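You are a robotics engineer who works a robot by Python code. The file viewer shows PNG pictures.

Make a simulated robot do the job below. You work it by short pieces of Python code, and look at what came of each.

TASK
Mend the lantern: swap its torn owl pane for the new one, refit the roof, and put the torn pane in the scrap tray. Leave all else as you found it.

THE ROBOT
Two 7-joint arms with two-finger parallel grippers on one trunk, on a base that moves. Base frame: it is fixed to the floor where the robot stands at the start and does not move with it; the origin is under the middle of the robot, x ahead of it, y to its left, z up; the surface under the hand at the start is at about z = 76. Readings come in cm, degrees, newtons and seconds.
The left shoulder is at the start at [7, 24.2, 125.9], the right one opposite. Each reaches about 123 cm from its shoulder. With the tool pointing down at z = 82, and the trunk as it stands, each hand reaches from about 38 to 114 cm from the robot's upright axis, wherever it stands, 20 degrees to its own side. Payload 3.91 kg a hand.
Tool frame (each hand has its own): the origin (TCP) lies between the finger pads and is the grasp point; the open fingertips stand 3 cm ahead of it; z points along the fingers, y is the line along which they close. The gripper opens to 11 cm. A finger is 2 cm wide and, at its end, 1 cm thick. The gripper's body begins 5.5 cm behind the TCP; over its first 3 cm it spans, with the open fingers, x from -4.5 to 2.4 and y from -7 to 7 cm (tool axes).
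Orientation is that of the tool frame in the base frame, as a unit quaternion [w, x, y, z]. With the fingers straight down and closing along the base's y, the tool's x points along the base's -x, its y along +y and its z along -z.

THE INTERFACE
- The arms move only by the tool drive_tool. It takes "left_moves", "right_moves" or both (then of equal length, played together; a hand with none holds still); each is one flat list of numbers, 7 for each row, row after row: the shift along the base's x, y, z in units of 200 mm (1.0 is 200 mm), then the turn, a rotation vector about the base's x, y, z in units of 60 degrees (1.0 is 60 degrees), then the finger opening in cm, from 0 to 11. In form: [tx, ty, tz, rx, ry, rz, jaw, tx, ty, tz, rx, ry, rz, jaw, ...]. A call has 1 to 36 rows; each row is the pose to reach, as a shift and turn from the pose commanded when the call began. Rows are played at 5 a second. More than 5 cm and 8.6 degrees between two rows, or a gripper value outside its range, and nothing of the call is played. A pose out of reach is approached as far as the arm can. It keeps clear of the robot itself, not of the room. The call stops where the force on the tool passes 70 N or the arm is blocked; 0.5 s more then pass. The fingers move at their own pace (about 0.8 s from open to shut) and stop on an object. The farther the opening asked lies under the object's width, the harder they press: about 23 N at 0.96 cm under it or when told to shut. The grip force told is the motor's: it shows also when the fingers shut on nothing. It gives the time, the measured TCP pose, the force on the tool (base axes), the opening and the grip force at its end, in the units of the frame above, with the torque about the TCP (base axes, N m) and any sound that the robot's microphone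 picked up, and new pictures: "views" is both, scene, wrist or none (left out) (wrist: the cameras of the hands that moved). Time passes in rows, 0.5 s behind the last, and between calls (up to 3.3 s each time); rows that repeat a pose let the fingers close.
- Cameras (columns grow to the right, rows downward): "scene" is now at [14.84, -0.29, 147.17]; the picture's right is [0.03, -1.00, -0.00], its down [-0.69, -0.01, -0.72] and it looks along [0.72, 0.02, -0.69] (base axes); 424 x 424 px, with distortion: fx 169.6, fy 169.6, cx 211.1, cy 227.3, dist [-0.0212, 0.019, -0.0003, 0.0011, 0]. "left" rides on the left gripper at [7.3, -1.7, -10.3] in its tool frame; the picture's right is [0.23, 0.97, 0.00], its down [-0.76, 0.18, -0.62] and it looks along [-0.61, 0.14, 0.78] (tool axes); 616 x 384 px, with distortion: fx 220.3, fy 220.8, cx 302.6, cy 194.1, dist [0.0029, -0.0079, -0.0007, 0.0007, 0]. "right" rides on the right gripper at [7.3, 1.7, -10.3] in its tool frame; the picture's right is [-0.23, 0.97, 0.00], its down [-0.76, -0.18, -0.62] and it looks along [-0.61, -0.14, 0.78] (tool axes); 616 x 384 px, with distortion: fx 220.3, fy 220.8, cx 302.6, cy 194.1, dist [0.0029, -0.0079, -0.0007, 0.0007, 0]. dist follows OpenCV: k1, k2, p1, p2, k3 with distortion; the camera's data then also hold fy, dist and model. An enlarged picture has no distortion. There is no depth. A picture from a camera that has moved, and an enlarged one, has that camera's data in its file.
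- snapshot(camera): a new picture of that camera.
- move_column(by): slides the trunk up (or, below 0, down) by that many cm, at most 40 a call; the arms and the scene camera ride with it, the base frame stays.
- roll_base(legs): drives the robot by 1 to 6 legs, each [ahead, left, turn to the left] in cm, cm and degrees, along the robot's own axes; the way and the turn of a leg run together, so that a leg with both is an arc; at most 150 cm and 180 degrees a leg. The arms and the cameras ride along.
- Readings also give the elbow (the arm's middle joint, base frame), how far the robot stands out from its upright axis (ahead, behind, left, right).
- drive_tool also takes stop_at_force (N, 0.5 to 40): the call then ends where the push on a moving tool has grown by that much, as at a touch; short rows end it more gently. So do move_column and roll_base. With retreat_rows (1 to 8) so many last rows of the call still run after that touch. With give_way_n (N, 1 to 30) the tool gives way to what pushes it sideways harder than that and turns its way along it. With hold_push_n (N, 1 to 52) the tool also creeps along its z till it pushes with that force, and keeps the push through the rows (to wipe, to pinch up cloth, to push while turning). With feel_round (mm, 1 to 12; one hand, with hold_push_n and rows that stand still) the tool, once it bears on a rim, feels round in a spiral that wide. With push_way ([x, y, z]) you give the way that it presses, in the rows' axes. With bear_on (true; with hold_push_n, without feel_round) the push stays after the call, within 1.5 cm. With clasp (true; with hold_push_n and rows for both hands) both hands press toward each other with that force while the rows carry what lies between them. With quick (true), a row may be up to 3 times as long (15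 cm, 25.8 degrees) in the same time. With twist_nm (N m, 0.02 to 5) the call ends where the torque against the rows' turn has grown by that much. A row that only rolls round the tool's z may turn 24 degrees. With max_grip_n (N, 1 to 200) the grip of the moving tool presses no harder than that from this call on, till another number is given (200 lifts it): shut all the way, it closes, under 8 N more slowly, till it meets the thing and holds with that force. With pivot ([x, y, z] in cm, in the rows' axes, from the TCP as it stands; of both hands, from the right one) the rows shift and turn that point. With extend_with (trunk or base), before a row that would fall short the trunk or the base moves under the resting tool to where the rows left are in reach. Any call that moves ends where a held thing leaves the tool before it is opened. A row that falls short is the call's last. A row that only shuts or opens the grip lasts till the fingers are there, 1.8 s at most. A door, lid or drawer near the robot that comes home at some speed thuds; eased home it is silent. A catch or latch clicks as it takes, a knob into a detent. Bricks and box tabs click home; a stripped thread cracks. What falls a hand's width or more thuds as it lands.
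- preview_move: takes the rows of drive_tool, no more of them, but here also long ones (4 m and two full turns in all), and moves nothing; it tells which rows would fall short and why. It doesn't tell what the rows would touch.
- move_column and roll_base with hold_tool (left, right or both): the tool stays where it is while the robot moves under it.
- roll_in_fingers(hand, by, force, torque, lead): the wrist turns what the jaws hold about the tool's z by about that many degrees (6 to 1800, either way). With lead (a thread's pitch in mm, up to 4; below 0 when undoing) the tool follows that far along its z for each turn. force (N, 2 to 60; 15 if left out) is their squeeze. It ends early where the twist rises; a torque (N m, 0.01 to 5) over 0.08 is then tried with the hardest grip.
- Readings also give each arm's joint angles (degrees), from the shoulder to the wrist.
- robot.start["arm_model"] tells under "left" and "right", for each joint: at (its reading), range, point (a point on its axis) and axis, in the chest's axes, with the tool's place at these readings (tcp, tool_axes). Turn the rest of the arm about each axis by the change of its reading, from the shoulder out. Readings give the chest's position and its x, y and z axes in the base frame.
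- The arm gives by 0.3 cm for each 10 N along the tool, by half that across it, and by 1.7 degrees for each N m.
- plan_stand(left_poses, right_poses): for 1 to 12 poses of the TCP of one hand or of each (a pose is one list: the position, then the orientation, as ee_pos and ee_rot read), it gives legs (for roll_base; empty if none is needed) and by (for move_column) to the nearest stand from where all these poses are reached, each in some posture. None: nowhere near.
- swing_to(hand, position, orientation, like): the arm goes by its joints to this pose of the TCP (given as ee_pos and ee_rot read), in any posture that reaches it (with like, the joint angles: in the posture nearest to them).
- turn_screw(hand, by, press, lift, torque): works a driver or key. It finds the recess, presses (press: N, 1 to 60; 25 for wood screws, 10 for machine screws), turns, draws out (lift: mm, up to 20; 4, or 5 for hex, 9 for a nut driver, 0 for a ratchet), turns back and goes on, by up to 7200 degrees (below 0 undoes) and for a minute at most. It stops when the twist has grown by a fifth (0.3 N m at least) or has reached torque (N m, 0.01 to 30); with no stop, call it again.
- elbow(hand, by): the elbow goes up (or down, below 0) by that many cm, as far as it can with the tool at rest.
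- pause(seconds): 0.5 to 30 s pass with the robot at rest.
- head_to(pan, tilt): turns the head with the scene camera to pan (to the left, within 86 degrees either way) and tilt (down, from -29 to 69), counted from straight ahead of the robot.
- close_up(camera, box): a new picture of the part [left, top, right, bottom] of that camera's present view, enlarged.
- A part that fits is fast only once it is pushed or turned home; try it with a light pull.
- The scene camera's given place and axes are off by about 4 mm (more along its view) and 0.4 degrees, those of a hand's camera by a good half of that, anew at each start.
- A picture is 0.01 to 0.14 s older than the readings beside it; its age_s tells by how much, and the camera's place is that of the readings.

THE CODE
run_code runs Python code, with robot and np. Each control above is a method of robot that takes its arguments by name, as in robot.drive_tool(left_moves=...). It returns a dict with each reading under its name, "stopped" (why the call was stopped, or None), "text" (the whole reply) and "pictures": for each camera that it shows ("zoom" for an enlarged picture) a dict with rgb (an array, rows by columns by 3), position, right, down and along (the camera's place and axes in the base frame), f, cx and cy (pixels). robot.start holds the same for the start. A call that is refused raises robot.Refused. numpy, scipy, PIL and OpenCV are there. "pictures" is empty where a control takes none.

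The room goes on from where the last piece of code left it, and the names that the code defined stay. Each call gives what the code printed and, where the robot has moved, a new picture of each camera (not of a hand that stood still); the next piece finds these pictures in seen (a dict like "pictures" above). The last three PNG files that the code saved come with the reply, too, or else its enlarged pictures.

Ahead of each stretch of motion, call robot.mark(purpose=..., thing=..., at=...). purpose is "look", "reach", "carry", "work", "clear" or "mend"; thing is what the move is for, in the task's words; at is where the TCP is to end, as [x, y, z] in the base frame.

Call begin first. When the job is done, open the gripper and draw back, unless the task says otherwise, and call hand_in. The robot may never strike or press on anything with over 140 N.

Request:
begin()

```text
The code runs in /workdir/runs/start0.
time: 0.0
left_ee_pos: [81.72, 34.43, 105.79]
left_ee_rot: [-0.003, -0.001, 1.0, 0.0]
left_wrist_force: [0.5, -0.3, 0.2]
left_ft_torque: [0.02, 0.02, 0.0]
left_width: 11.02
left_grasp_force: 0.0
left_joint angles: [127.1, -19.9, 146.1, 97.4, 51.8, 51.9, 134.1]
left_elbow: [50.2, 8.05, 154.71]
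right_ee_pos: [75.79, -39.37, 104.38]
right_ee_rot: [0.0, 0.001, 1.0, -0.001]
right_wrist_force: [-0.2, 0.4, 0.1]
right_ft_torque: [0.02, 0.01, 0.03]
right_width: 11.02
right_grasp_force: 0.1
right_joint angles: [55.8, 55.1, -46.1, 105.2, -105.5, 108.3, -139.9]
right_elbow: [35.75, -67.27, 109.48]
trunk travel left (down, up): [-70.4, 23.6]
robot x, y, heading: [-0.06, 0.07, 0.2]
stands out: [88.7, 27.0, 41.6, 77.4]
chest position: [1.23, -0.33, 125.84]
chest axes: [[1.0, -0.0001, -0.01], [0.0001, 1.0, 0.0033], [0.01, -0.0033, 0.9999]]
head pan, tilt: [1.4, 43.0]
at 0 s; pictures: scene, right, left
```

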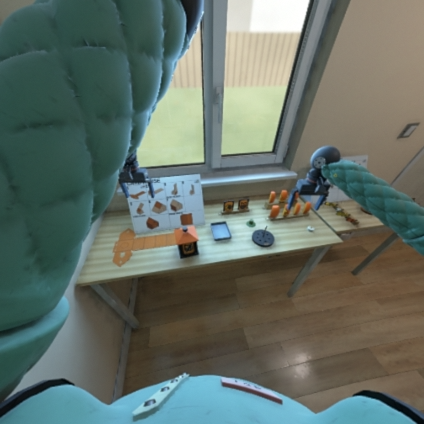

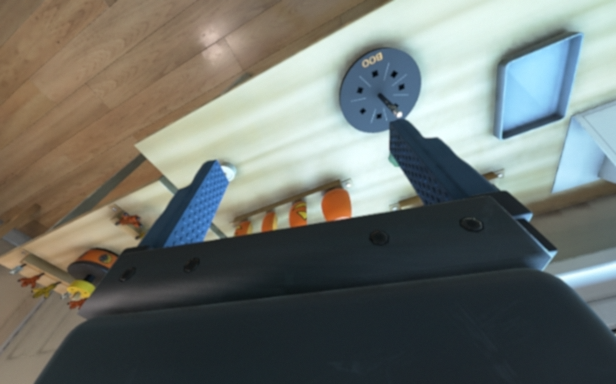

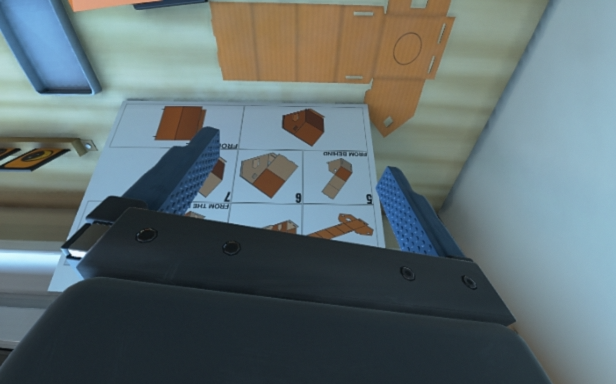

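```python
from PIL import Image
import cv2
def save(p,name,scale=1):
    im=Image.fromarray(p['rgb'])
    if scale!=1: im=im.resize((int(im.width*scale),int(im.height*scale)),Image.LANCZOS)
    im.save(name)
def zoom(cam,box,name=None):
    r=robot.close_up(camera=cam,box=box)
    p=r['pictures']['zoom']
    if name: save(p,name)
    return p
z1=zoom('scene',[100,160,300,300],'a.png')
z2=zoom('scene',[160,210,215,265],'b.png')
z3=zoom('scene',[205,185,265,245],'c.png')
for z in (z1,z2,z3):
    print({k:(v if k!='rgb' else v.shape) for k,v in z.items()})
print(robot.start.keys())
print(robot.start['arm_model'])
print({k:(v if k!='rgb' else v.shape) for k,v in robot.start['pictures']['scene'].items()})
```

```text
{'position': array([ 14.84,  -0.29, 147.17]), 'right': array([ 0.025 , -0.9997, -0.0036]), 'down': array([-0.6895, -0.0146, -0.7241]), 'along': array([ 0.7239,  0.0206, -0.6896]), 'f': 357.2, 'cx': 235.9, 'cy': 206.1, 'age_s': 0.03, 'rgb': (424, 424, 3)}
{'position': array([ 14.84,  -0.29, 147.17]), 'right': array([ 0.025 , -0.9997, -0.0036]), 'down': array([-0.6895, -0.0146, -0.7241]), 'along': array([ 0.7239,  0.0206, -0.6896]), 'f': 1302.9, 'cx': 394.0, 'cy': 133.0, 'age_s': 0.03, 'rgb': (424, 424, 3)}
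{'position': array([ 14.84,  -0.29, 147.17]), 'right': array([ 0.025 , -0.9997, -0.0036]), 'down': array([-0.6895, -0.0146, -0.7241]), 'along': array([ 0.7239,  0.0206, -0.6896]), 'f': 1194.9, 'cx': 43.1, 'cy': 298.9, 'age_s': 0.03, 'rgb': (424, 424, 3)}
dict_keys(['stopped', 'text', 'time', 'left_ee_pos', 'left_ee_rot', 'left_wrist_force', 'left_ft_torque', 'left_width', 'left_grasp_force', 'left_joint angles', 'left_elbow', 'right_ee_pos', 'right_ee_rot', 'right_wrist_force', 'right_ft_torque', 'right_width', 'right_grasp_force', 'right_joint angles', 'right_elbow', 'trunk travel left (down, up)', 'robot x, y, heading', 'stands out', 'chest position', 'chest axes', 'head pan, tilt', 'pictures', 'arm_model'])
{'left': {'at': [127.07, -19.87, 146.1, 97.45, 51.84, 51.89, 134.09], 'range': [[-66.0, 170.0], [-23.0, 147.0], [-147.0, 147.0], [2.0, 144.0], [-164.0, 164.0], [-115.0, 115.0], [-172.0, 172.0]], 'point': [[5.74, 16.01, 0.08], [5.74, 24.67, 0.05], [17.83, 19.19, 9.39], [48.45, 8.33, 29.16], [60.38, 16.32, 21.22], [79.22, 35.4, 0.4], [79.3, 35.36, -5.09]], 'axis': [[0.0, -1.0, 0.0033], [-0.6107, 0.0027, 0.7918], [-0.7447, 0.3381, -0.5755], [-0.1172, 0.7826, 0.6114], [-0.555, -0.5621, 0.6132], [-0.7199, 0.6939, -0.0155], [-0.0146, 0.0072, 0.9999]], 'slides': [False, False, False, False, False, False, False], 'tcp': [79.49, 35.26, -18.59], 'tool_axes': [[-0.9999, -0.0027, -0.0146], [-0.0026, 1.0, -0.0072], [0.0146, -0.0072, -0.9999]]}, 'right': {'at': [55.83, 55.13, -46.05, 105.18, -105.54, 108.27, -139.93], 'range': [[-66.0, 170.0], [-23.0, 147.0], [-147.0, 147.0], [2.0, 144.0], [-164.0, 164.0], [-115.0, 115.0], [-172.0, 172.0]], 'point': [[5.74, -15.17, 0.19], [5.74, -23.83, 0.21], [13.47, -37.16, -4.88], [34.75, -66.72, -15.82], [48.82, -59.47, -11.54], [73.28, -38.65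, -0.57], [73.39, -38.69, -6.07]], 'axis': [[0.0, -1.0, 0.0033], [-0.5534, -0.0028, -0.8329], [0.4762, -0.8215, -0.3137], [-0.0758, -0.3938, 0.9161], [0.7207, 0.6132, 0.3232], [-0.6436, 0.7652, -0.0167], [0.0186, -0.0062, -0.9998]], 'slides': [False, False, False, False, False, False, False], 'tcp': [73.64, -38.77, -19.56], 'tool_axes': [[-0.9998, -0.0001, -0.0186], [0.0, 1.0, -0.0062], [0.0186, -0.0062, -0.9998]]}}
{'position': array([ 14.84,  -0.29, 147.17]), 'right': array([ 0.025 , -0.9997, -0.0036]), 'down': array([-0.6895, -0.0146, -0.7241]), 'along': array([ 0.7239,  0.0206, -0.6896]), 'f': 169.6, 'cx': 211.1, 'cy': 227.3, 'fy': 169.6, 'dist': array([-0.0212,  0.019 , -0.0003,  0.0011,  0.    ]), 'model': 'radial', 'age_s': 0.03, 'rgb': (424, 424, 3)}
at 0 s; pictures: a.png, b.png, c.png
```

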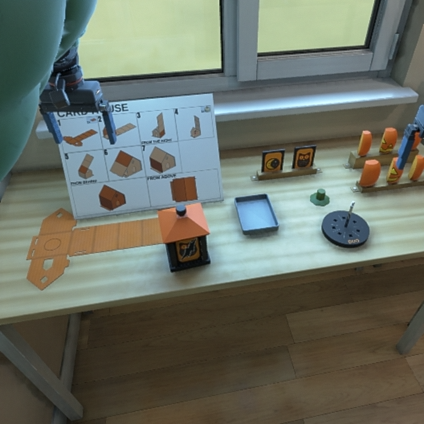

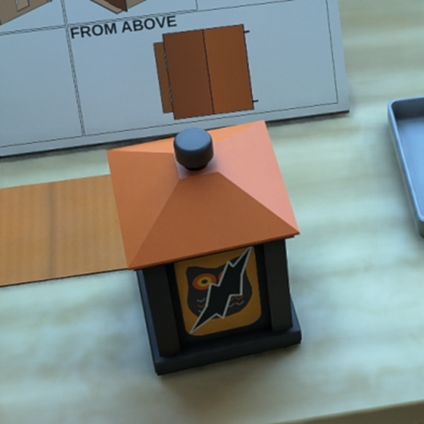

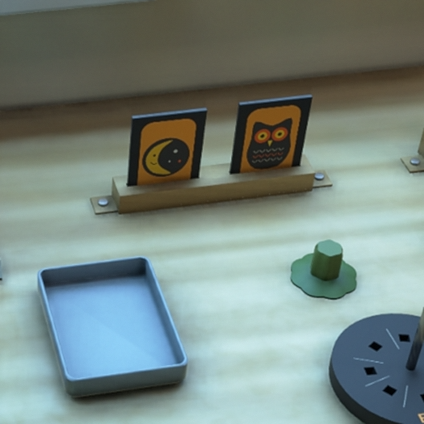

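```python
def ray(p,u,v):
    fx=p['f']; fy=p.get('fy',fx)
    if 'dist' in p and p['dist'] is not None:
        K=np.array([[fx,0,p['cx']],[0,fy,p['cy']],[0,0,1]])
        x,y=cv2.undistortPoints(np.array([[[u,v]]],float),K,np.array(p['dist'],float))[0,0]
    else:
        x=(u-p['cx'])/fx; y=(v-p['cy'])/fy
    d=np.array(p['along'])+x*np.array(p['right'])+y*np.array(p['down'])
    return np.array(p['position'],float), d/np.linalg.norm(d)
def onz(p,u,v,z):
    o,d=ray(p,u,v); return o+d*(z-o[2])/d[2]
def proj(p,X):
    X=np.atleast_2d(np.array(X,float))-np.array(p['position'])
    c=np.stack([X@np.array(p['right']),X@np.array(p['down']),X@np.array(p['along'])],1)
    fx=p['f']; fy=p.get('fy',fx)
    K=np.array([[fx,0,p['cx']],[0,fy,p['cy']],[0,0,1]])
    d=np.array(p['dist'],float) if p.get('dist') is not None else np.zeros(5)
    return cv2.projectPoints(c,np.zeros(3),np.zeros(3),K,d)[0][:,0]
def tri(obs):
    A=np.zeros((3,3));b=np.zeros(3)
    rs=[ray(*o) for o in obs]
    for o,d in rs:
        M=np.eye(3)-np.outer(d,d);A+=M;b+=M@o
    X=np.linalg.solve(A,b)
    return X,[float(np.linalg.norm(np.cross(X-o,d))) for o,d in rs]
np.set_printoptions(precision=2,suppress=True)
zL=zoom('scene',[166,218,210,262]); save(zL,'a.png',2)
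zR=zoom('scene',[215,186,257,228]); save(zR,'b.png',2)
zr=zoom('right',[380,20,600,240]); save(zr,'c.png',2)
print(zr['rgb'].shape)
for n,uv in dict(bl=(158,374),br=(301,343)).items(): print(n,onz(z2,*uv,76))
for n,uv in dict(trayfl=(70,397),trayfr=(183,381),rackL=(119,212),rackR=(312,190),green=(323,277)).items(): print(n,onz(z3,*uv,76))
```

```text
(385, 616, 3)
bl [66.03 16.92 76.  ]
br [68.79  7.62 76.  ]
trayfl [78.29 -0.58 76.  ]
trayfr [80.21 -9.67 76.  ]
rackL [101.48  -4.96  76.  ]
rackR [105.15 -23.43  76.  ]
green [ 92.86 -22.71  76.  ]
at 0 s; pictures: a.png, b.png, c.png
```

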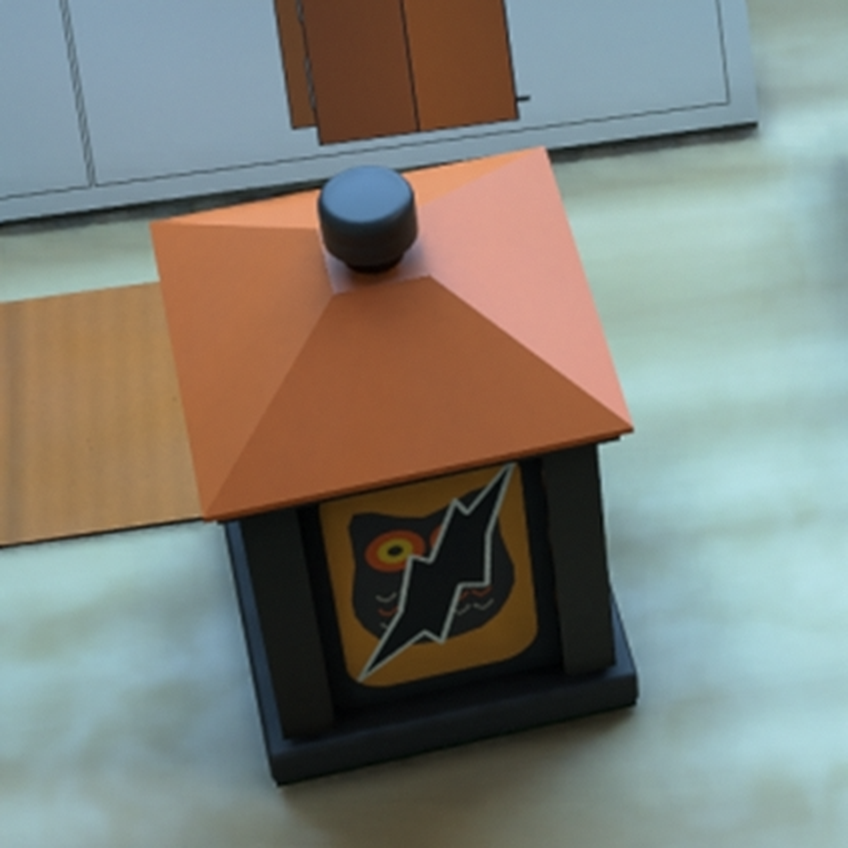

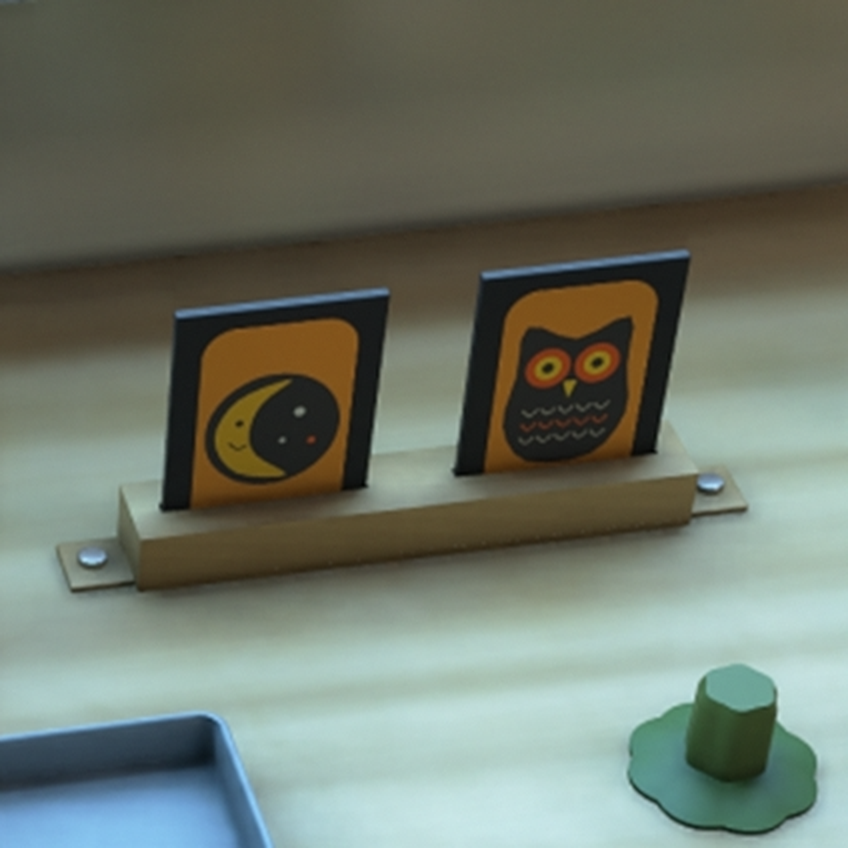

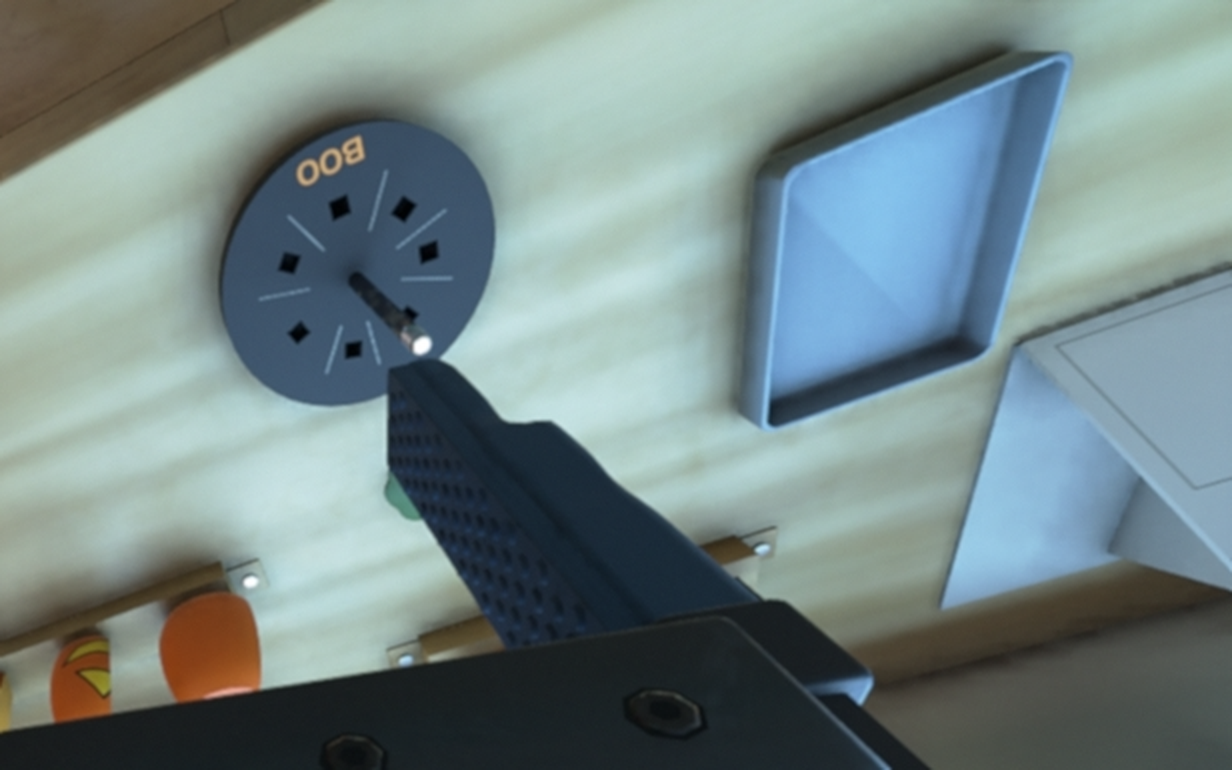

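```python
from scipy.optimize import least_squares
from scipy.spatial.transform import Rotation as Rot
h=lambda u,v,s=2:((u+.5)/s-.5,(v+.5)/s-.5)
print('boltL',tri([(zR,*h(92,556)),(zr,*h(763,549))]))
print('boltR',tri([(zR,*h(711,483)),(zr,*h(406,660))]))
zl=zoom('left',[0,0,240,180]); save(zl,'a.png',2)
def Rz(a): 
    a=np.radians(a);return np.array([[np.cos(a),-np.sin(a),0],[np.sin(a),np.cos(a),0],[0,0,1]])
def f(q):
    cx,cy,yaw,a,r,zr_,zk,t,zt=q
    W=lambda x,y,z:Rz(yaw)@np.array([x,y,0])+[cx,cy,z]
    pts=[(W(-a,a,76),(278,785)),(W(-a,-a,76),(637,704)),(W(r,r,zr_),(151,223)),(W(r,-r,zr_),(546,147)),(W(-r,-r,zr_),(633,429)),(W(-r,r,zr_),(204,517)),(W(0,0,zk),(367,195)),
     (W(-t,t,zt),(333,294)),(W(-t,-t,zt),(429,276))]
    return np.concatenate([proj(zL,X)[0]-h(*uv) for X,uv in pts])
s=least_squares(f,[72,13,15,5,5,88,93,1,91]);print(s.x,s.fun)
for n,uv in dict(fl=(139,590),fr=(691,524)).items(): print(n,onz(zR,*h(*uv),76))
for n,uv in dict(edge1=(0,318),edge2=(423,249)).items(): print(n,onz(z1,*uv,76))
zs=zoom('scene',[60,120,390,330]); save(zs,'b.png',2)
```

```text
boltL (array([102.66,  -3.43,  76.31]), [0.02573336940428425, 0.02573336940429753])
boltR (array([107.84, -24.52,  75.67]), [0.03652663588249011, 0.03652663588246443])
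[72.02 13.69 17.14  4.87  5.27 87.42 91.9   1.19 89.93] [ 0.32 -0.04  0.3  -0.05  0.41 -0.26  0.1   0.11 -0.25 -0.34 -0.36  0.49
 -0.97  0.15  0.34  0.18  0.22 -0.26]
fl [101.28  -4.96  76.  ]
fr [105.12 -23.43  76.  ]
edge1 [53.1  52.36 76.  ]
edge2 [ 74.65 -46.44  76.  ]
at 0 s; pictures: a.png, b.png
```

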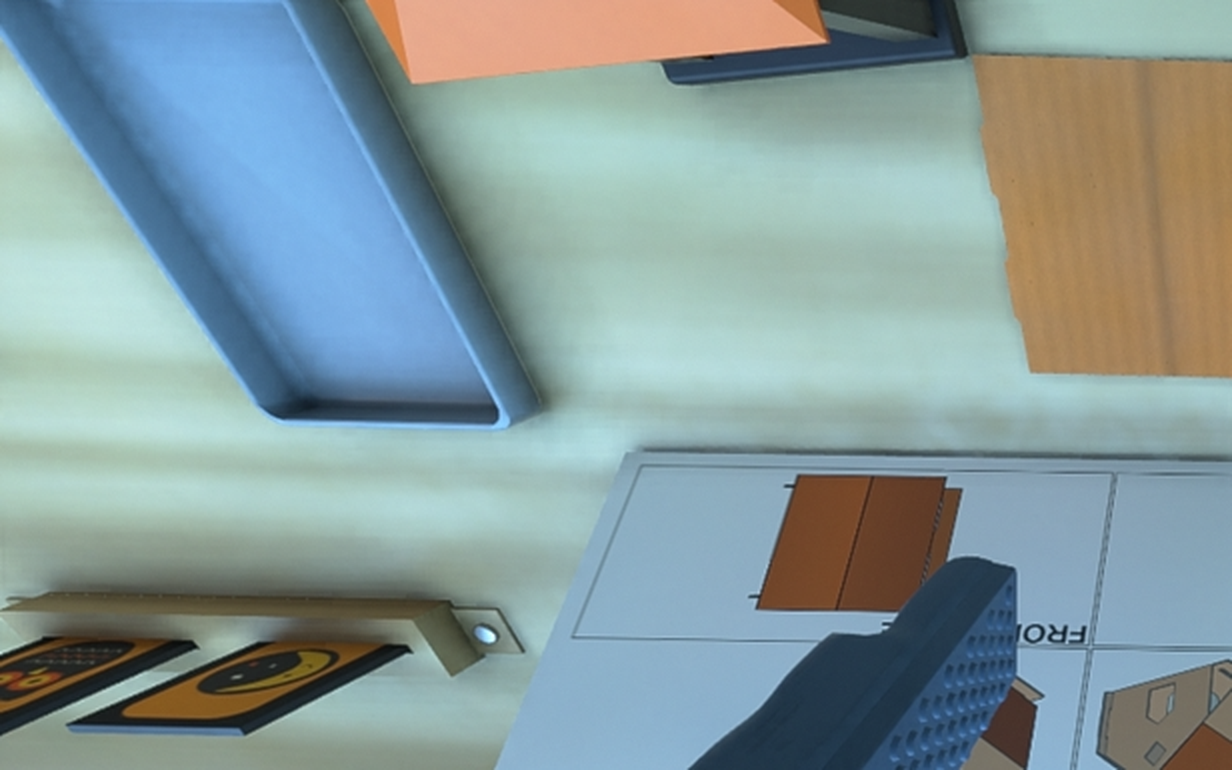

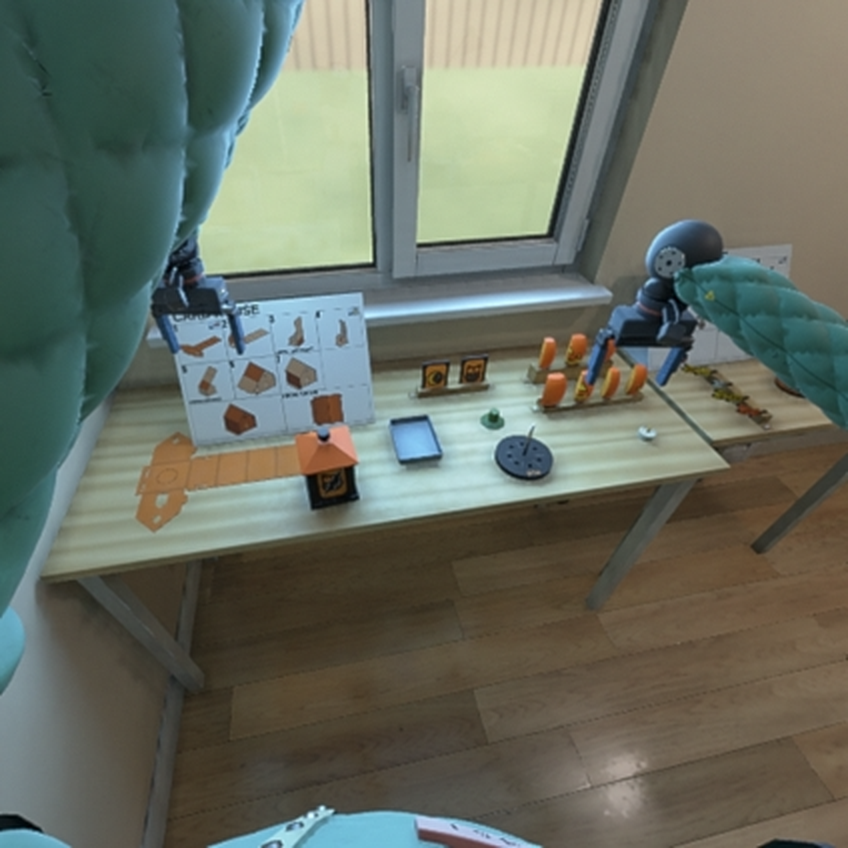

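```python
print('roof BR',tri([(zL,*h(546,147)),(zl,*h(411,82))]))
print('roof BL',tri([(zL,*h(151,223)),(zl,*h(829,41))]))
print('boltL',tri([(zR,*h(92,556)),(zl,*h(485,634))]))
print('moon TL',tri([(zR,*h(175,314)),(zl,*h(245,731))]))
print('moon TR',tri([(zR,*h(389,292)),(zl,*h(69,727))]))
print('moon BL',tri([(zR,*h(161,511)),(zl,*h(407,645))]))
print('owl BL',tri([(zR,*h(455,476)),(zl,*h(194,642))]))
print('rack top FL',tri([(zR,*h(138,540)),(zl,*h(413,618))]))
print('base BR',onz(zl,*h(668,83),77.2),'BL',onz(zl,*h(968,55),76))
for z in (85,85.5,86): print(z,onz(zR,*h(482,274),z),onz(zR,*h(689,253),z))
print('board BR',onz(zl,*h(627,453),76), onz(zL,*h(758,123),76))
print('tray',[onz(z3,*uv,78) for uv in [(38,270),(148,256),(187,362),(66,381)]])
print('tray BL top',tri([(z3,40,270),(zr,*h(988,352)),(zl,*h(506,425))]))
print('tray BR top',tri([(z3,146,257),(zr,*h(764,426)),(zl,*h(268,420))]))
print('tray FL top',tri([(z3,67,380),(zr,*h(1070,56))]))
print('tray FR top',tri([(z3,186,362),(zr,*h(788,170))]))
print('rod',tri([(z1,353,204),(zr,*h(422,344))]))
print('net corner',onz(zl,*h(975,56),76),onz(zl,*h(1030,372),76))
```

```text
roof BR (array([78.53, 10.11, 87.65]), [0.12074175586740098, 0.12074175586738065])
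roof BL (array([75.39, 20.19, 87.59]), [0.07660730138836448, 0.07660730138836984])
boltL (array([102.35,  -3.48,  76.74]), [0.16622933733449868, 0.16622933733450468])
moon TL (array([102.55,  -5.72,  86.11]), [0.10709756301645751, 0.10709756301646209])
moon TR (array([103.93, -12.41,  86.1 ]), [0.1284663731354105, 0.12846637313541415])
moon BL (array([102.58,  -5.66,  78.45]), [0.15993309782525864, 0.15993309782524823])
owl BL (array([104.75, -15.36,  78.37]), [0.16405475701990524, 0.1640547570199085])
rack top FL (array([101.04,  -4.87,  78.43]), [0.13058433032195446, 0.13058433032193417])
base BR [78.25 10.1  77.2 ] BL [75.21 19.6  76.  ]
85 [106.36 -15.62  85.  ] [107.68 -22.36  85.  ]
85.5 [105.63 -15.5   85.5 ] [106.93 -22.19  85.5 ]
86 [104.89 -15.37  86.  ] [106.19 -22.01  86.  ]
board BR [92.12  4.77 76.  ] [92.1   5.49 76.  ]
tray [array([91.05,  2.31, 78.  ]), array([93.07, -7.23, 78.  ]), array([80.42, -9.84, 78.  ]), array([78.17, -0.25, 78.  ])]
tray BL top (array([90.86,  2.05, 78.26]), [0.10322571033578873, 0.12200681085560985, 0.19744985212664087])
tray BR top (array([92.85, -7.21, 78.11]), [0.16994262548498743, 0.23620481987940953, 0.2743476408200781])
tray FL top (array([78.27, -0.35, 77.94]), [0.05464875730900743, 0.05464875730901597])
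tray FR top (array([80.18, -9.85, 77.99]), [0.2065001740074534, 0.20650017400745893])
rod (array([ 80.8 , -27.77,  85.7 ]), [0.040303538675191264, 0.04030353867518094])
net corner [75.18 19.84 76.  ] [84.82 21.8  76.  ]
at 0 s; pictures: none, as the robot has not moved
```

```python
S=robot.start['pictures']
print('table FL',onz(zs,*h(41,577),76.1),'BL',onz(zs,*h(116,388),76.1),'FR',onz(zs,*h(730,466),76.1),'back',onz(zR,*h(424,228),76.1))
print('left cam table edge',onz(S['left'],552,0,76.1),onz(S['left'],443,205,76.1))
nT=Rz(12.3)[:,0]
def plane_line(p,a,b):
    o,d1=ray(p,*a);_,d2=ray(p,*b);n=np.cross(d1,d2);return n/np.linalg.norm(n),o
print('sill front top edge for z', [(z,round(float(onz(zs,*h(480,306),z)@nT),1)) for z in (88,90,92,95,100)])
print('from left', [(z,round(float(onz(S['left'],20,243,z)@nT),1)) for z in (88,90,92,95,100)])
print('from right', [(z,round(float(onz(S['right'],600,243,z)@nT),1)) for z in (88,90,92,95,100)])
def q2R(q): return Rot.from_quat([q[1],q[2],q[3],q[0]])
def R2q(R): x,y,z,w=R.as_quat(); return [w,x,y,z]
DOWN=Rot.from_quat([0,1,0,0])
def ori(yaw): return Rot.from_euler('z',yaw,degrees=True)*DOWN
cmd={s:[np.array(robot.start[s+'_ee_pos'],float),q2R(robot.start[s+'_ee_rot']),11.0] for s in ('left','right')}
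from scipy.ndimage import gaussian_filter1d
def path(side,wps,v=3.6,w=7.0,n=None,blend=2.0):
    """wps: list of (pos,Rot,jaw); rounded corners, eased ends -> list of poses"""
    P=[tuple(cmd[side])]
    for p,R,j in wps:
        P.append((P[-1][0] if p is None else np.array(p,float),P[-1][1] if R is None else R,P[-1][2] if j is None else j))
    R0=P[0][1]
    X=np.array([np.r_[p,(R*R0.inv()).as_rotvec(degrees=True),j] for p,R,j in P])
    seg=[max(np.linalg.norm(b[:3]-a[:3]),np.linalg.norm(b[3:6]-a[3:6])*v/w,1e-3) for a,b in zip(X[:-1],X[1:])]
    s=np.r_[0,np.cumsum(seg)];N=600;ss=np.linspace(0,s[-1],N)
    Y=np.stack([np.interp(ss,s,X[:,k]) for k in range(7)],1)
    if len(wps)>1 and blend>0:
        E=np.vstack([2*Y[0]-Y[:0:-1],Y,2*Y[-1]-Y[-2::-1]])
        Y=gaussian_filter1d(E,min(blend/2/s[-1]*N,N/5),axis=0)[N-1:2*N-1]
    if n is None: n=int(np.ceil(s[-1]/v))+2
    ramp=min(2.5,n/2); t=np.arange(n)+.5
    vel=np.minimum(1,np.minimum(t,n-t)/ramp); u=np.cumsum(vel)/vel.sum()
    Z=np.stack([np.interp(u*s[-1],ss,Y[:,k]) for k in range(7)],1); Z[-1]=X[-1]
    return Z
def rows(side,Z):
    Z=Z.copy();Z[:,:3]=(Z[:,:3]-cmd[side][0])/20;Z[:,3:6]/=60;Z[:,6]=np.clip(Z[:,6],0,11)
    return [float(x) for x in Z.ravel()]
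last=robot.start
def play(Zs,views='none',**kw):
    global last
    n=max(len(Z) for Z in Zs.values())
    Zs={s:np.vstack([Z]+[Z[-1:]]*(n-len(Z))) for s,Z in Zs.items()}
    r=robot.drive_tool(**{s+'_moves':rows(s,Z) for s,Z in Zs.items()},views=views,**kw); last=r
    for s,Z in Zs.items():
        if r['stopped']: cmd[s]=[np.array(r[s+'_ee_pos'],float),q2R(r[s+'_ee_rot']),Z[-1,6]]
        else: cmd[s]=[Z[-1,:3].copy(),Rot.from_rotvec(Z[-1,3:6],degrees=True)*cmd[s][1],Z[-1,6]]
        print(s,'t',r['time'],'stop',r['stopped'],'cmd',cmd[s][0],'pos',r[s+'_ee_pos'],'roterr',(q2R(r[s+'_ee_rot'])*cmd[s][1].inv()).as_rotvec(degrees=True),'F',r[s+'_wrist_force'],'T',r[s+'_ft_torque'],'w',r[s+'_width'],'g',r[s+'_grasp_force'],'elbow',r[s+'_elbow'],'J',r[s+'_joint angles'])
    known=set(robot.start.keys())
    for k in r:
        if k not in known: print(k,r[k])
    return r
def go(side,wps,v=3.6,w=7.0,n=None,blend=2.0,**kw): return play({side:path(side,wps,v,w,n,blend)},**kw)
Z=path('right',[([72,13.7,99],ori(-73),6)])
print(len(Z));print(robot.preview_move(right_moves=rows('right',Z))['text'])
Z=path('right',[([105.5,-18.7,98],ori(-78),6),([105.5,-18.7,87],None,None)])
print(robot.preview_move(right_moves=rows('right',Z))['text'])
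Z=path('left',[([68.4,12.6,97],ori(-73),4),([68.4,12.6,88],None,None)])
print(robot.preview_move(left_moves=rows('left',Z))['text'])
```

```text
table FL [50.78 62.28 76.1 ] BL [104.05  74.99  76.1 ] FR [ 79.7  -72.09  76.1 ] back [122.42 -15.95  76.1 ]
left cam table edge [63.65 65.94 76.1 ] [100.49  73.76  76.1 ]
sill front top edge for z [(88, 120.4), (90, 116.8), (92, 113.2), (95, 107.8), (100, 98.9)]
from left [(88, 115.3), (90, 112.8), (92, 110.2), (95, 106.4), (100, 100.1)]
from right [(88, 113.6), (90, 109.5), (92, 105.4), (95, 99.3), (100, 89.0)]
17
every row is in reach
every row is in reach
left hand would fall short: row 2, 3, 4, 5, 6, 7, 8, 9, 10, 11, 12, 13, 14, 15 (row 2: the arm would meet the robot's body; short by 1.5 cm and 4.0 degrees; another posture of the arm reaches the last pose; with extend_with the robot looks for a place from which the rows are in reach)
at 0 s; pictures: scene
```

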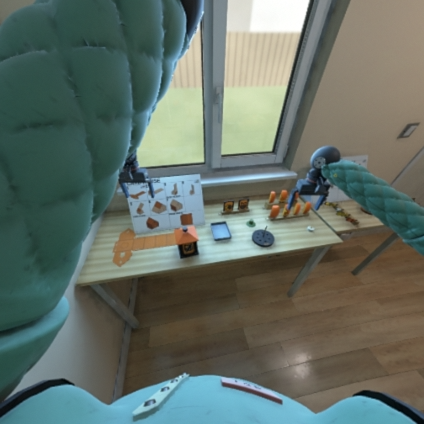

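```python
s1=zoom('scene',[195,140,315,230]);save(s1,'a.png',2)
s2=zoom('left',[0,130,160,330]);save(s2,'b.png',1.5)
s3=zoom('right',[470,160,616,340]);save(s3,'c.png',1.5)
AM=robot.start['arm_model']
def fk(side,q,rd=None):
    rd=rd or last
    m=AM[side];R=np.eye(3);t=np.zeros(3);pts=[]
    for i in range(7):
        p=np.array(m['point'][i]);a=np.array(m['axis'][i]);a=a/np.linalg.norm(a)
        pts.append(R@p+t)
        Ri=Rot.from_rotvec(a*np.radians(q[i]-m['at'][i])).as_matrix()
        t=t+R@(p-Ri@p);R=R@Ri
    C=np.array(rd['chest axes']).T;c=np.array(rd['chest position'])
    return C@(R@np.array(m['tcp'])+t)+c, Rot.from_matrix(C@R@np.array(m['tool_axes']).T), np.array([C@p+c for p in pts])
print(fk('left',last['left_joint angles'])[::2])
def ik(side,p,R,q0,reg=0.002):
    lo,hi=np.array(AM[side]['range']).T
    def f(q):
        a,b,_=fk(side,q);return np.r_[a-p,(b*R.inv()).as_rotvec()*30,reg*(q-q0)]
    s=least_squares(f,np.clip(q0,lo+1,hi-1),bounds=(lo,hi));return s.x,np.linalg.norm(s.fun[:6])
rng=np.random.default_rng(0);lo,hi=np.array(AM['left']['range']).T
sol=[]
for i in range(70):
    q,e=ik('left',np.array([68.4,12.6,95]),ori(-73),rng.uniform(lo,hi))
    if e<.1: sol.append(np.r_[q,fk('left',q)[2][3]])
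sol=np.array(sol);print(np.round(sol[np.argsort(sol[:,9])]).astype(int))
```

```text
(array([ 80.59,  34.95, 106.64]), array([[  6.97,  15.68, 125.92],
       [  6.97,  24.34, 125.91],
       [ 19.15,  18.82, 135.12],
       [ 49.95,   7.87, 154.56],
       [ 61.82,  15.88, 146.54],
       [ 80.5 ,  35.02, 125.63],
       [ 80.53,  35.  , 120.14]]))
[[  46   32  -48  113   59 -115  -13   42   51   95]
 [  46   32  -48  113   59 -115  -13   42   51   95]
 [  46   32  -48  113   59 -115  -13   42   51   95]
 [  46   32  -48  113   59 -115  -13   42   51   95]
 [  46   32  -48  113   59 -115  -13   42   51   95]
 [  46   32  -48  113   59 -115  -13   42   51   95]
 [  46   32  -48  113 -121  115  167   42   51   95]
 [  46   32  -48  113 -121  115  167   42   51   95]
 [  46   32  -48  113 -121  115  167   42   51   95]
 [  46   32  -48  113 -121  115  167   42   51   95]
 [  49   34  -52  113   62 -112  -11   43   53   97]
 [  56   38  -61  113 -113  105  172   45   55  102]
 [  56   38  -61  113 -113  105  172   45   55  102]
 [  56   38  -61  113 -113  105  172   45   55  102]
 [  56   38  -61  113 -113  105  172   45   55  102]
 [  56   38  -61  113 -113  105  172   45   55  102]
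 [  81   43  -92  113   80  -85   -2   49   58  119]
 [ 117   28 -139  113  102  -50   -3   52   48  145]]
at 0 s; pictures: a.png, b.png, c.png
```

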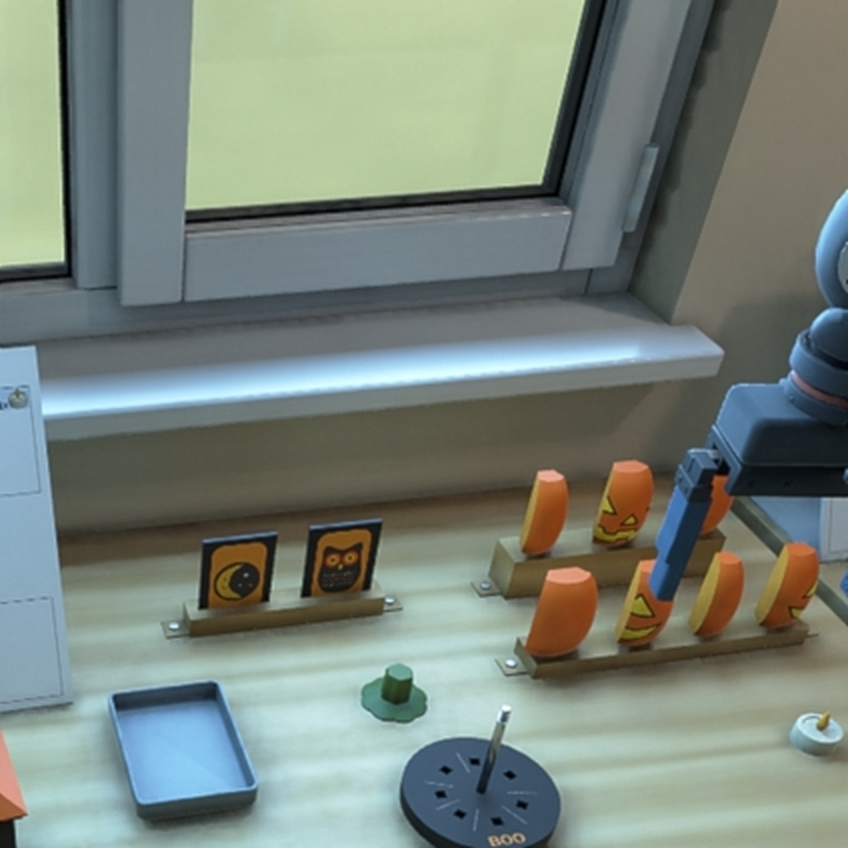

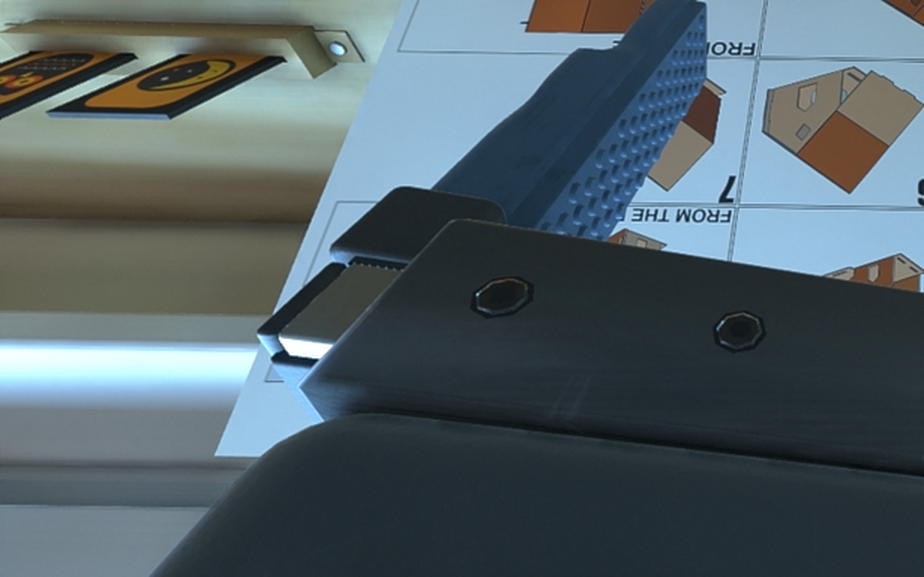

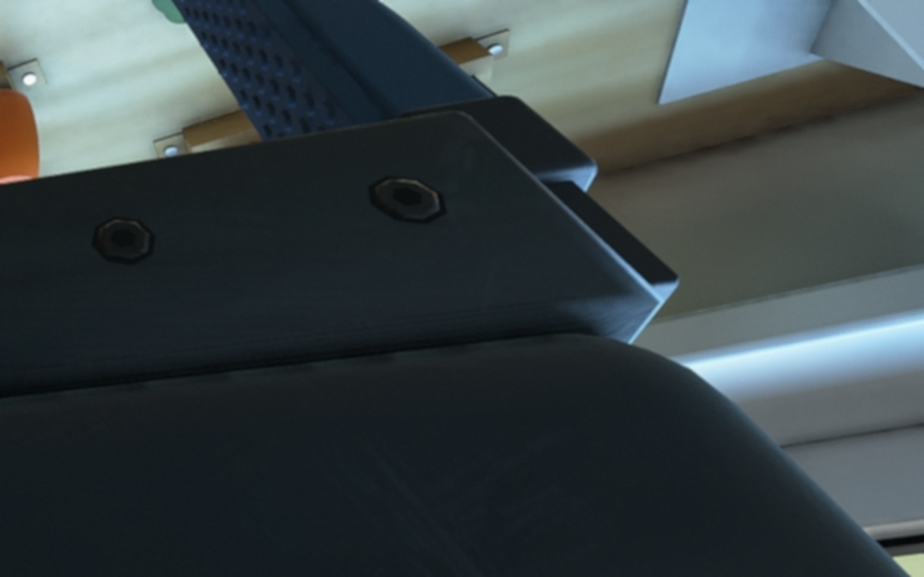

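```python
for z in (86,88,90,92,95): print(z,round(float(onz(s1,*h(380,387),z)@nT),1),round(float(onz(s2,*h(120,343,1.5),z)@nT),1),round(float(onz(s3,*h(800,335,1.5),z)@nT),1))
print('board TR',tri([(s1,*h(35,346)),(s2,*h(216,455,1.5))]))
print('floor seen',[onz(S['scene'],*uv,0) for uv in [(423,405),(360,388),(330,400),(423,300)]])
def rel(p,R,b):
    M=Rz(-b[2]);return M@(np.array(p,float)-[b[0],b[1],0]),Rot.from_matrix(M)*R
def ikfix(side,p,R,q0,j,val):
    def f(q):
        a,b,_=fk(side,q,robot.start);return np.r_[a+[1.1,-.4,-.9]-p,(b*R.inv()).as_rotvec()*30,q[j]-val,0.001*(q-q0)]
    s=least_squares(f,q0);return s.x,np.linalg.norm(s.fun[:6])
qL=np.array(robot.start['left_joint angles']);qR=np.array(robot.start['right_joint angles'])
LAY=Rot.from_rotvec(Rz(12)[:,1]*-58,degrees=True)*ori(-78)
print(LAY.as_matrix())
for b in [(5,-30,0),(8,-32,0),(8,-36,0),(5,-22,-8),(8,-28,-6)]:
    print('base',b)
    for n,p,R in [('knob',[72,13.7,93.4],ori(-73)),('park',[64,30,83],ori(-73)),('slot',[68.4,12.6,88],ori(-73)),('over',[68.4,12.6,101],ori(-73)),('mid',[87,-3,101],ori(-75)),('rack',[105.5,-18.7,87.5],ori(-78)),('rackup',[105.5,-18.7,98],ori(-78))]:
        q,e=ikfix('left',*rel(p,R,b),qL-[0,0,0,0,0,0,73],2,146);print('  L',n,np.round(q),round(e,2))
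    for n,p,R in [('slot',[68.4,12.6,88],ori(-73)),('over',[68.4,12.6,101],ori(-73)),('tray',[79.5,-5,82],LAY)]:
        q,e=ikfix('right',*rel(p,R,b),qR+[0,0,0,0,0,0,73],2,-90);print('  R',n,np.round(q),round(e,2))
```

```text
86 122.6 120.5 127.9
88 119.1 117.8 123.1
90 115.5 115.1 118.3
92 112.0 112.4 113.5
95 106.7 108.3 106.3
board TR (array([105.89,   8.61, 102.71]), [0.1366227422225762, 0.13662274222257667])
floor seen [array([  22.19, -122.46,    0.  ]), array([ 25.86, -92.24,   0.  ]), array([ 19.69, -71.25,  -0.  ]), array([  83.28, -178.33,    0.  ])]
[[-0.21  0.52  0.83]
 [ 0.98  0.11  0.18]
 [-0.    0.85 -0.53]]
base (5, -30, 0)
  L knob [122. -12. 146. 113.  68.  38.  34.] 0.0
  L park [116.  10. 146. 109.  70.  28.  14.] 0.0
  L slot [117. -14. 146. 117.  80.  37.  23.] 0.0
  L over [132. -14. 146. 120.  62.  39.  36.] 0.0
  L mid [123. -27. 146.  98.  59.  52.  61.] 0.0
  L rack [101. -24. 146.  57.  47.  57.  88.] 0.0
  L rackup [109. -26. 146.  60.  47.  62.  87.] 0.0
  R slot [  72.  -15.  -90.   71. -108.   89.  -20.] 0.0
  R over [ 85. -15. -90.  75. -95.  90. -18.] 0.0
  R tray [  57.    8.  -90.   95. -180.   77.   -6.] 0.0
base (8, -32, 0)
  L knob [124. -10. 146. 116.  69.  35.  29.] 0.0
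  L park [118.  15. 146. 111.  70.  25.  10.] 0.0
  L slot [118. -11. 146. 119.  83.  35.  17.] 0.0
  L over [133. -11. 146. 123.  61.  36.  32.] 0.0
  L mid [124. -27. 146. 102.  61.  51.  56.] 0.0
  L rack [104. -26. 146.  65.  51.  54.  83.] 0.0
  L rackup [112. -27. 146.  68.  50.  60.  82.] 0.0
  R slot [  71.  -17.  -90.   72. -109.   90.  -18.] 0.0
  R over [ 85. -17. -90.  75. -95.  90. -15.] 0.0
  R tray [  55.    6.  -90.   96. -182.   80.   -6.] 0.0
base (8, -36, 0)
  L knob [125.  -4. 146. 114.  64.  33.  30.] 0.0
  L park [119.  20. 146. 107.  60.  24.  15.] 0.0
  L slot [119.  -5. 146. 117.  78.  32.  17.] 0.0
  L over [135.  -4. 146. 121.  55.  33.  35.] 0.0
  L mid [124. -23. 146. 101.  58.  49.  55.] 0.0
  L rack [104. -23. 146.  65.  50.  54.  80.] 0.0
  L rackup [112. -25. 146.  69.  49.  59.  80.] 0.0
  R slot [  71.  -22.  -90.   65. -109.   89.  -20.] 0.0
  R over [ 85. -21. -90.  69. -95.  90. -17.] 0.0
  R tray [  55.    1.  -90.   91. -182.   80.   -6.] 0.0
base (5, -22, -8)
  L knob [124. -11. 146. 120.  73.  35.  32.] 0.0
  L park [120.  15. 146. 117.  81.  23.   5.] 0.0
  L slot [118. -13. 146. 123.  88.  36.  21.] 0.0
  L over [134. -13. 146. 126.  65.  36.  37.] 0.0
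  L mid [125. -26. 146. 103.  60.  50.  63.] 0.0
  L rack [103. -22. 146.  62.  49.  55.  90.] 0.0
  L rackup [111. -23. 146.  65.  48.  60.  90.] 0.0
  R slot [  70.  -15.  -90.   77. -110.   91.  -23.] 0.0
  R over [ 84. -15. -90.  81. -96.  91. -19.] 0.0
  R tray [  56.    8.  -90.   97. -181.   72.  -11.] 0.0
base (8, -28, -6)
  L knob [126.  -5. 146. 121.  71.  32.  27.] 0.0
  L park [123.  22. 146. 116.  72.  19.   6.] 0.0
  L slot [120.  -7. 146. 124.  87.  32.  14.] 0.0
  L over [136.  -6. 146. 127.  61.  31.  34.] 0.0
  L mid [126. -24. 146. 106.  61.  48.  57.] 0.0
  L rack [105. -23. 146.  69.  52.  52.  83.] 0.0
  L rackup [113. -24. 146.  72.  50.  58.  83.] 0.0
  R slot [  69.  -19.  -90.   74. -111.   91.  -20.] 0.0
  R over [ 84. -19. -90.  77. -96.  91. -17.] 0.0
  R tray [  54.    4.  -90.   96. -183.   77.  -10.] 0.0
at 0 s; pictures: none, as the robot has not moved
```

```python
def prev_rows(side,poses,b=(0,0,0)):
    out=[]
    for p,R in poses:
        p,R=rel(p,R,b);out+=list((p-cmd[side][0])/20)+list((R*cmd[side][1].inv()).as_rotvec(degrees=True)/60)+[5]
    return [float(x) for x in out]
O=ori(-73)
Lw=([72,40,106],O)
Ls=[([68.4,12.6,97],O),([68.4,12.6,88],O),([68.4,12.6,102],O),Lw,Lw,Lw,Lw,Lw,Lw]
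Rk=([105.5,-18.7,98],ori(-78))
Rs=[Rk,Rk,Rk,([105.5,-18.7,87],ori(-78)),Rk,([68.4,12.6,101],O),([68.4,12.6,88],O),([75,-15,84],O),([72,13.7,94],O)]
for b in [(4,-25,0),(4,-20,-5),(6,-16,-10),(8,-10,-14),(10,-6,-18)]:
    print(b,robot.preview_move(left_moves=prev_rows('left',Ls,b),right_moves=prev_rows('right',Rs,b))['text'])
for b in [(4,-50,0),(4,-45,-5),(6,-40,-10),(6,-35,-15)]:
    print(b,robot.preview_move(left_moves=prev_rows('left',[([79.5,-5,92],LAY),([79.5,-5,82],LAY),([75,-6,86],LAY)],b))['text'])
```

```text
(4, -25, 0) left hand would fall short: row 1, 2, 3 (row 1: the arm would meet the robot's body; short by 16.4 cm and 61.0 degrees; another posture of the arm reaches the last pose; with extend_with the robot looks for a place from which the rows are in reach)
(4, -20, -5) left hand would fall short: row 1, 2, 3, 4 (row 1: the arm would meet the robot's body; short by 19.9 cm and 61.0 degrees; another posture of the arm reaches the last pose; with extend_with the robot looks for a place from which the rows are in reach)
(6, -16, -10) left hand would fall short: row 1, 2, 3, 4 (row 1: the arm would meet the robot's body; short by 24.8 cm and 58.0 degrees; another posture of the arm reaches the last pose; with extend_with the robot looks for a place from which the rows are in reach)
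(8, -10, -14) left hand would fall short: row 1, 2, 3, 4 (row 1: the arm would meet the robot's body; short by 28.4 cm and 56.0 degrees; another posture of the arm reaches the last pose; with extend_with the robot looks for a place from which the rows are in reach)
(10, -6, -18) left hand would fall short: row 1, 2, 3, 4 (row 1: the arm would meet the robot's body; short by 31.8 cm and 53.0 degrees; another posture of the arm reaches the last pose; with extend_with the robot looks for a place from which the rows are in reach)
(4, -50, 0) left hand would fall short: row 1, 2, 3 (row 1: the arm would meet the robot's body; short by 17.8 cm and 91.0 degrees; another posture of the arm reaches the last pose; with extend_with the robot looks for a place from which the rows are in reach)
(4, -45, -5) left hand would fall short: row 1, 2, 3 (row 1: the arm would meet the robot's body; short by 19.8 cm and 87.0 degrees; another posture of the arm reaches the last pose; with extend_with the robot looks for a place from which the rows are in reach)
(6, -40, -10) left hand would fall short: row 1, 2, 3 (row 1: the arm would meet the robot's body; short by 23.9 cm and 85.0 degrees; another posture of the arm reaches the last pose; with extend_with the robot looks for a place from which the rows are in reach)
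(6, -35, -15) left hand would fall short: row 1, 2, 3 (row 1: the arm would meet the robot's body; short by 25.7 cm and 80.0 degrees; another posture of the arm reaches the last pose; with extend_with the robot looks for a place from which the rows are in reach)
at 0 s; pictures: scene
```

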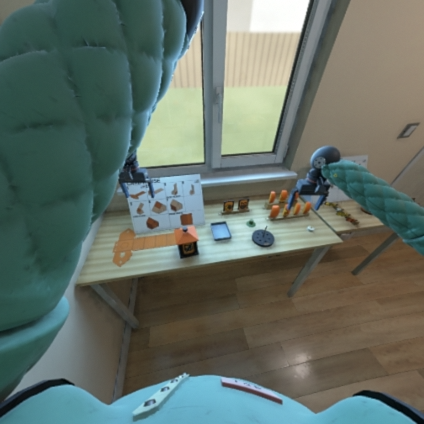

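```python
for x,z in [(58,88),(58,101),(65,88),(65,101),(72,88),(72,101),(80,88),(80,101),(95,90)]:
    ys=[60,54,48,44,40,36,32,28,24,20]
    poses=[([81,50,102],ori(-30))]+[([x,y,z],O) for y in ys]
    t=robot.preview_move(left_moves=prev_rows('left',poses))['text']
    import re
    m=re.search(r'row (\d+)',t);k=int(m.group(1)) if m else None
    print(x,z,'first short y',ys[k-2] if k and k>1 else k,t[:170])
    if k and k>1: print('   ',np.round(ikfix('left',np.array([x,ys[k-2],z]),O,qL-[0,0,0,0,0,0,73],2,146)[0]))
```

```text
58 88 first short y 36 left hand would fall short: row 7, 8, 9, 10, 11 (row 7: the arm would meet the robot's body; short by 0.6 cm and 0.0 degrees; another posture of the arm reaches the last 
    [117. -24. 146. 125.  93.  41.  17.]
58 101 first short y 36 left hand would fall short: row 7, 8, 9, 10, 11 (row 7: the arm would meet the robot's body; short by 3.5 cm and 0.0 degrees; another posture of the arm reaches the last 
    [132. -25. 146. 129.  74.  42.  29.]
65 88 first short y 32 left hand would fall short: row 8, 9, 10, 11 (row 8: the arm would meet the robot's body; short by 3.8 cm and 0.0 degrees; another posture of the arm reaches the last pos
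    [116. -29. 146. 118.  86.  43.  31.]
65 101 first short y 36 left hand would fall short: row 7, 8, 9, 10, 11 (row 7: the arm would meet the robot's body; short by 2.7 cm and 0.0 degrees; another posture of the arm reaches the last 
    [130. -24. 146. 120.  68.  44.  39.]
72 88 first short y 32 left hand would fall short: row 8, 9, 10, 11 (row 8: the arm would meet the robot's body; short by 1.9 cm and 0.0 degrees; another posture of the arm reaches the last pos
    [115. -26. 146. 108.  77.  43.  42.]
72 101 first short y 36 left hand would fall short: row 7, 8, 9, 10, 11 (row 7: the arm would meet the robot's body; short by 0.9 cm and 0.0 degrees; another posture of the arm reaches the last 
    [127. -22. 146. 111.  62.  46.  47.]
80 88 first short y 28 left hand would fall short: row 9, 10, 11 (row 9: the arm would meet the robot's body; short by 3.0 cm and 0.0 degrees; another posture of the arm reaches the last pose; 
    [113. -26. 146.  97.  69.  45.  55.]
80 101 first short y 32 left hand would fall short: row 8, 9, 10, 11 (row 8: the arm would meet the robot's body; short by 1.8 cm and 0.0 degrees; another posture of the arm reaches the last pos
    [124. -23. 146. 100.  58.  50.  58.]
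95 90 first short y None every row is in reach
at 0 s; pictures: scene
```

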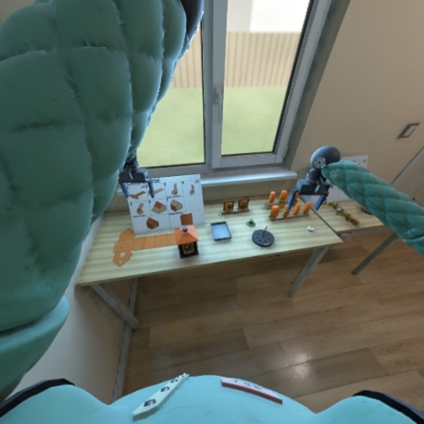

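```python
robot.mark(purpose='reach',thing='lantern roof',at=[72,13.7,93.5])
r=go('right',[([72,13.7,98],O,6)])
a1=zoom('right',[130,0,490,225]);save(a1,'a.png',2)
a2=zoom('scene',[155,198,219,262]);save(a2,'b.png',2)
```

```text
right t 4.5 stop None cmd [72.  13.7 98. ] pos [71.8, 13.66, 98.33] roterr [ 0.09 -0.07  0.25] F [-1.1, -0.6, -0.3] T [0.0, -0.04, -0.04] w 6.0 g 0.1 elbow [58.28, -34.5, 111.12] J [73.4, 14.7, -78.4, 97.3, -105.8, 98.7, -27.5]
right joints allow a turn about the tool's z of [200.0, -140.0]
at 4 s; pictures: scene, right, a.png, b.png
```

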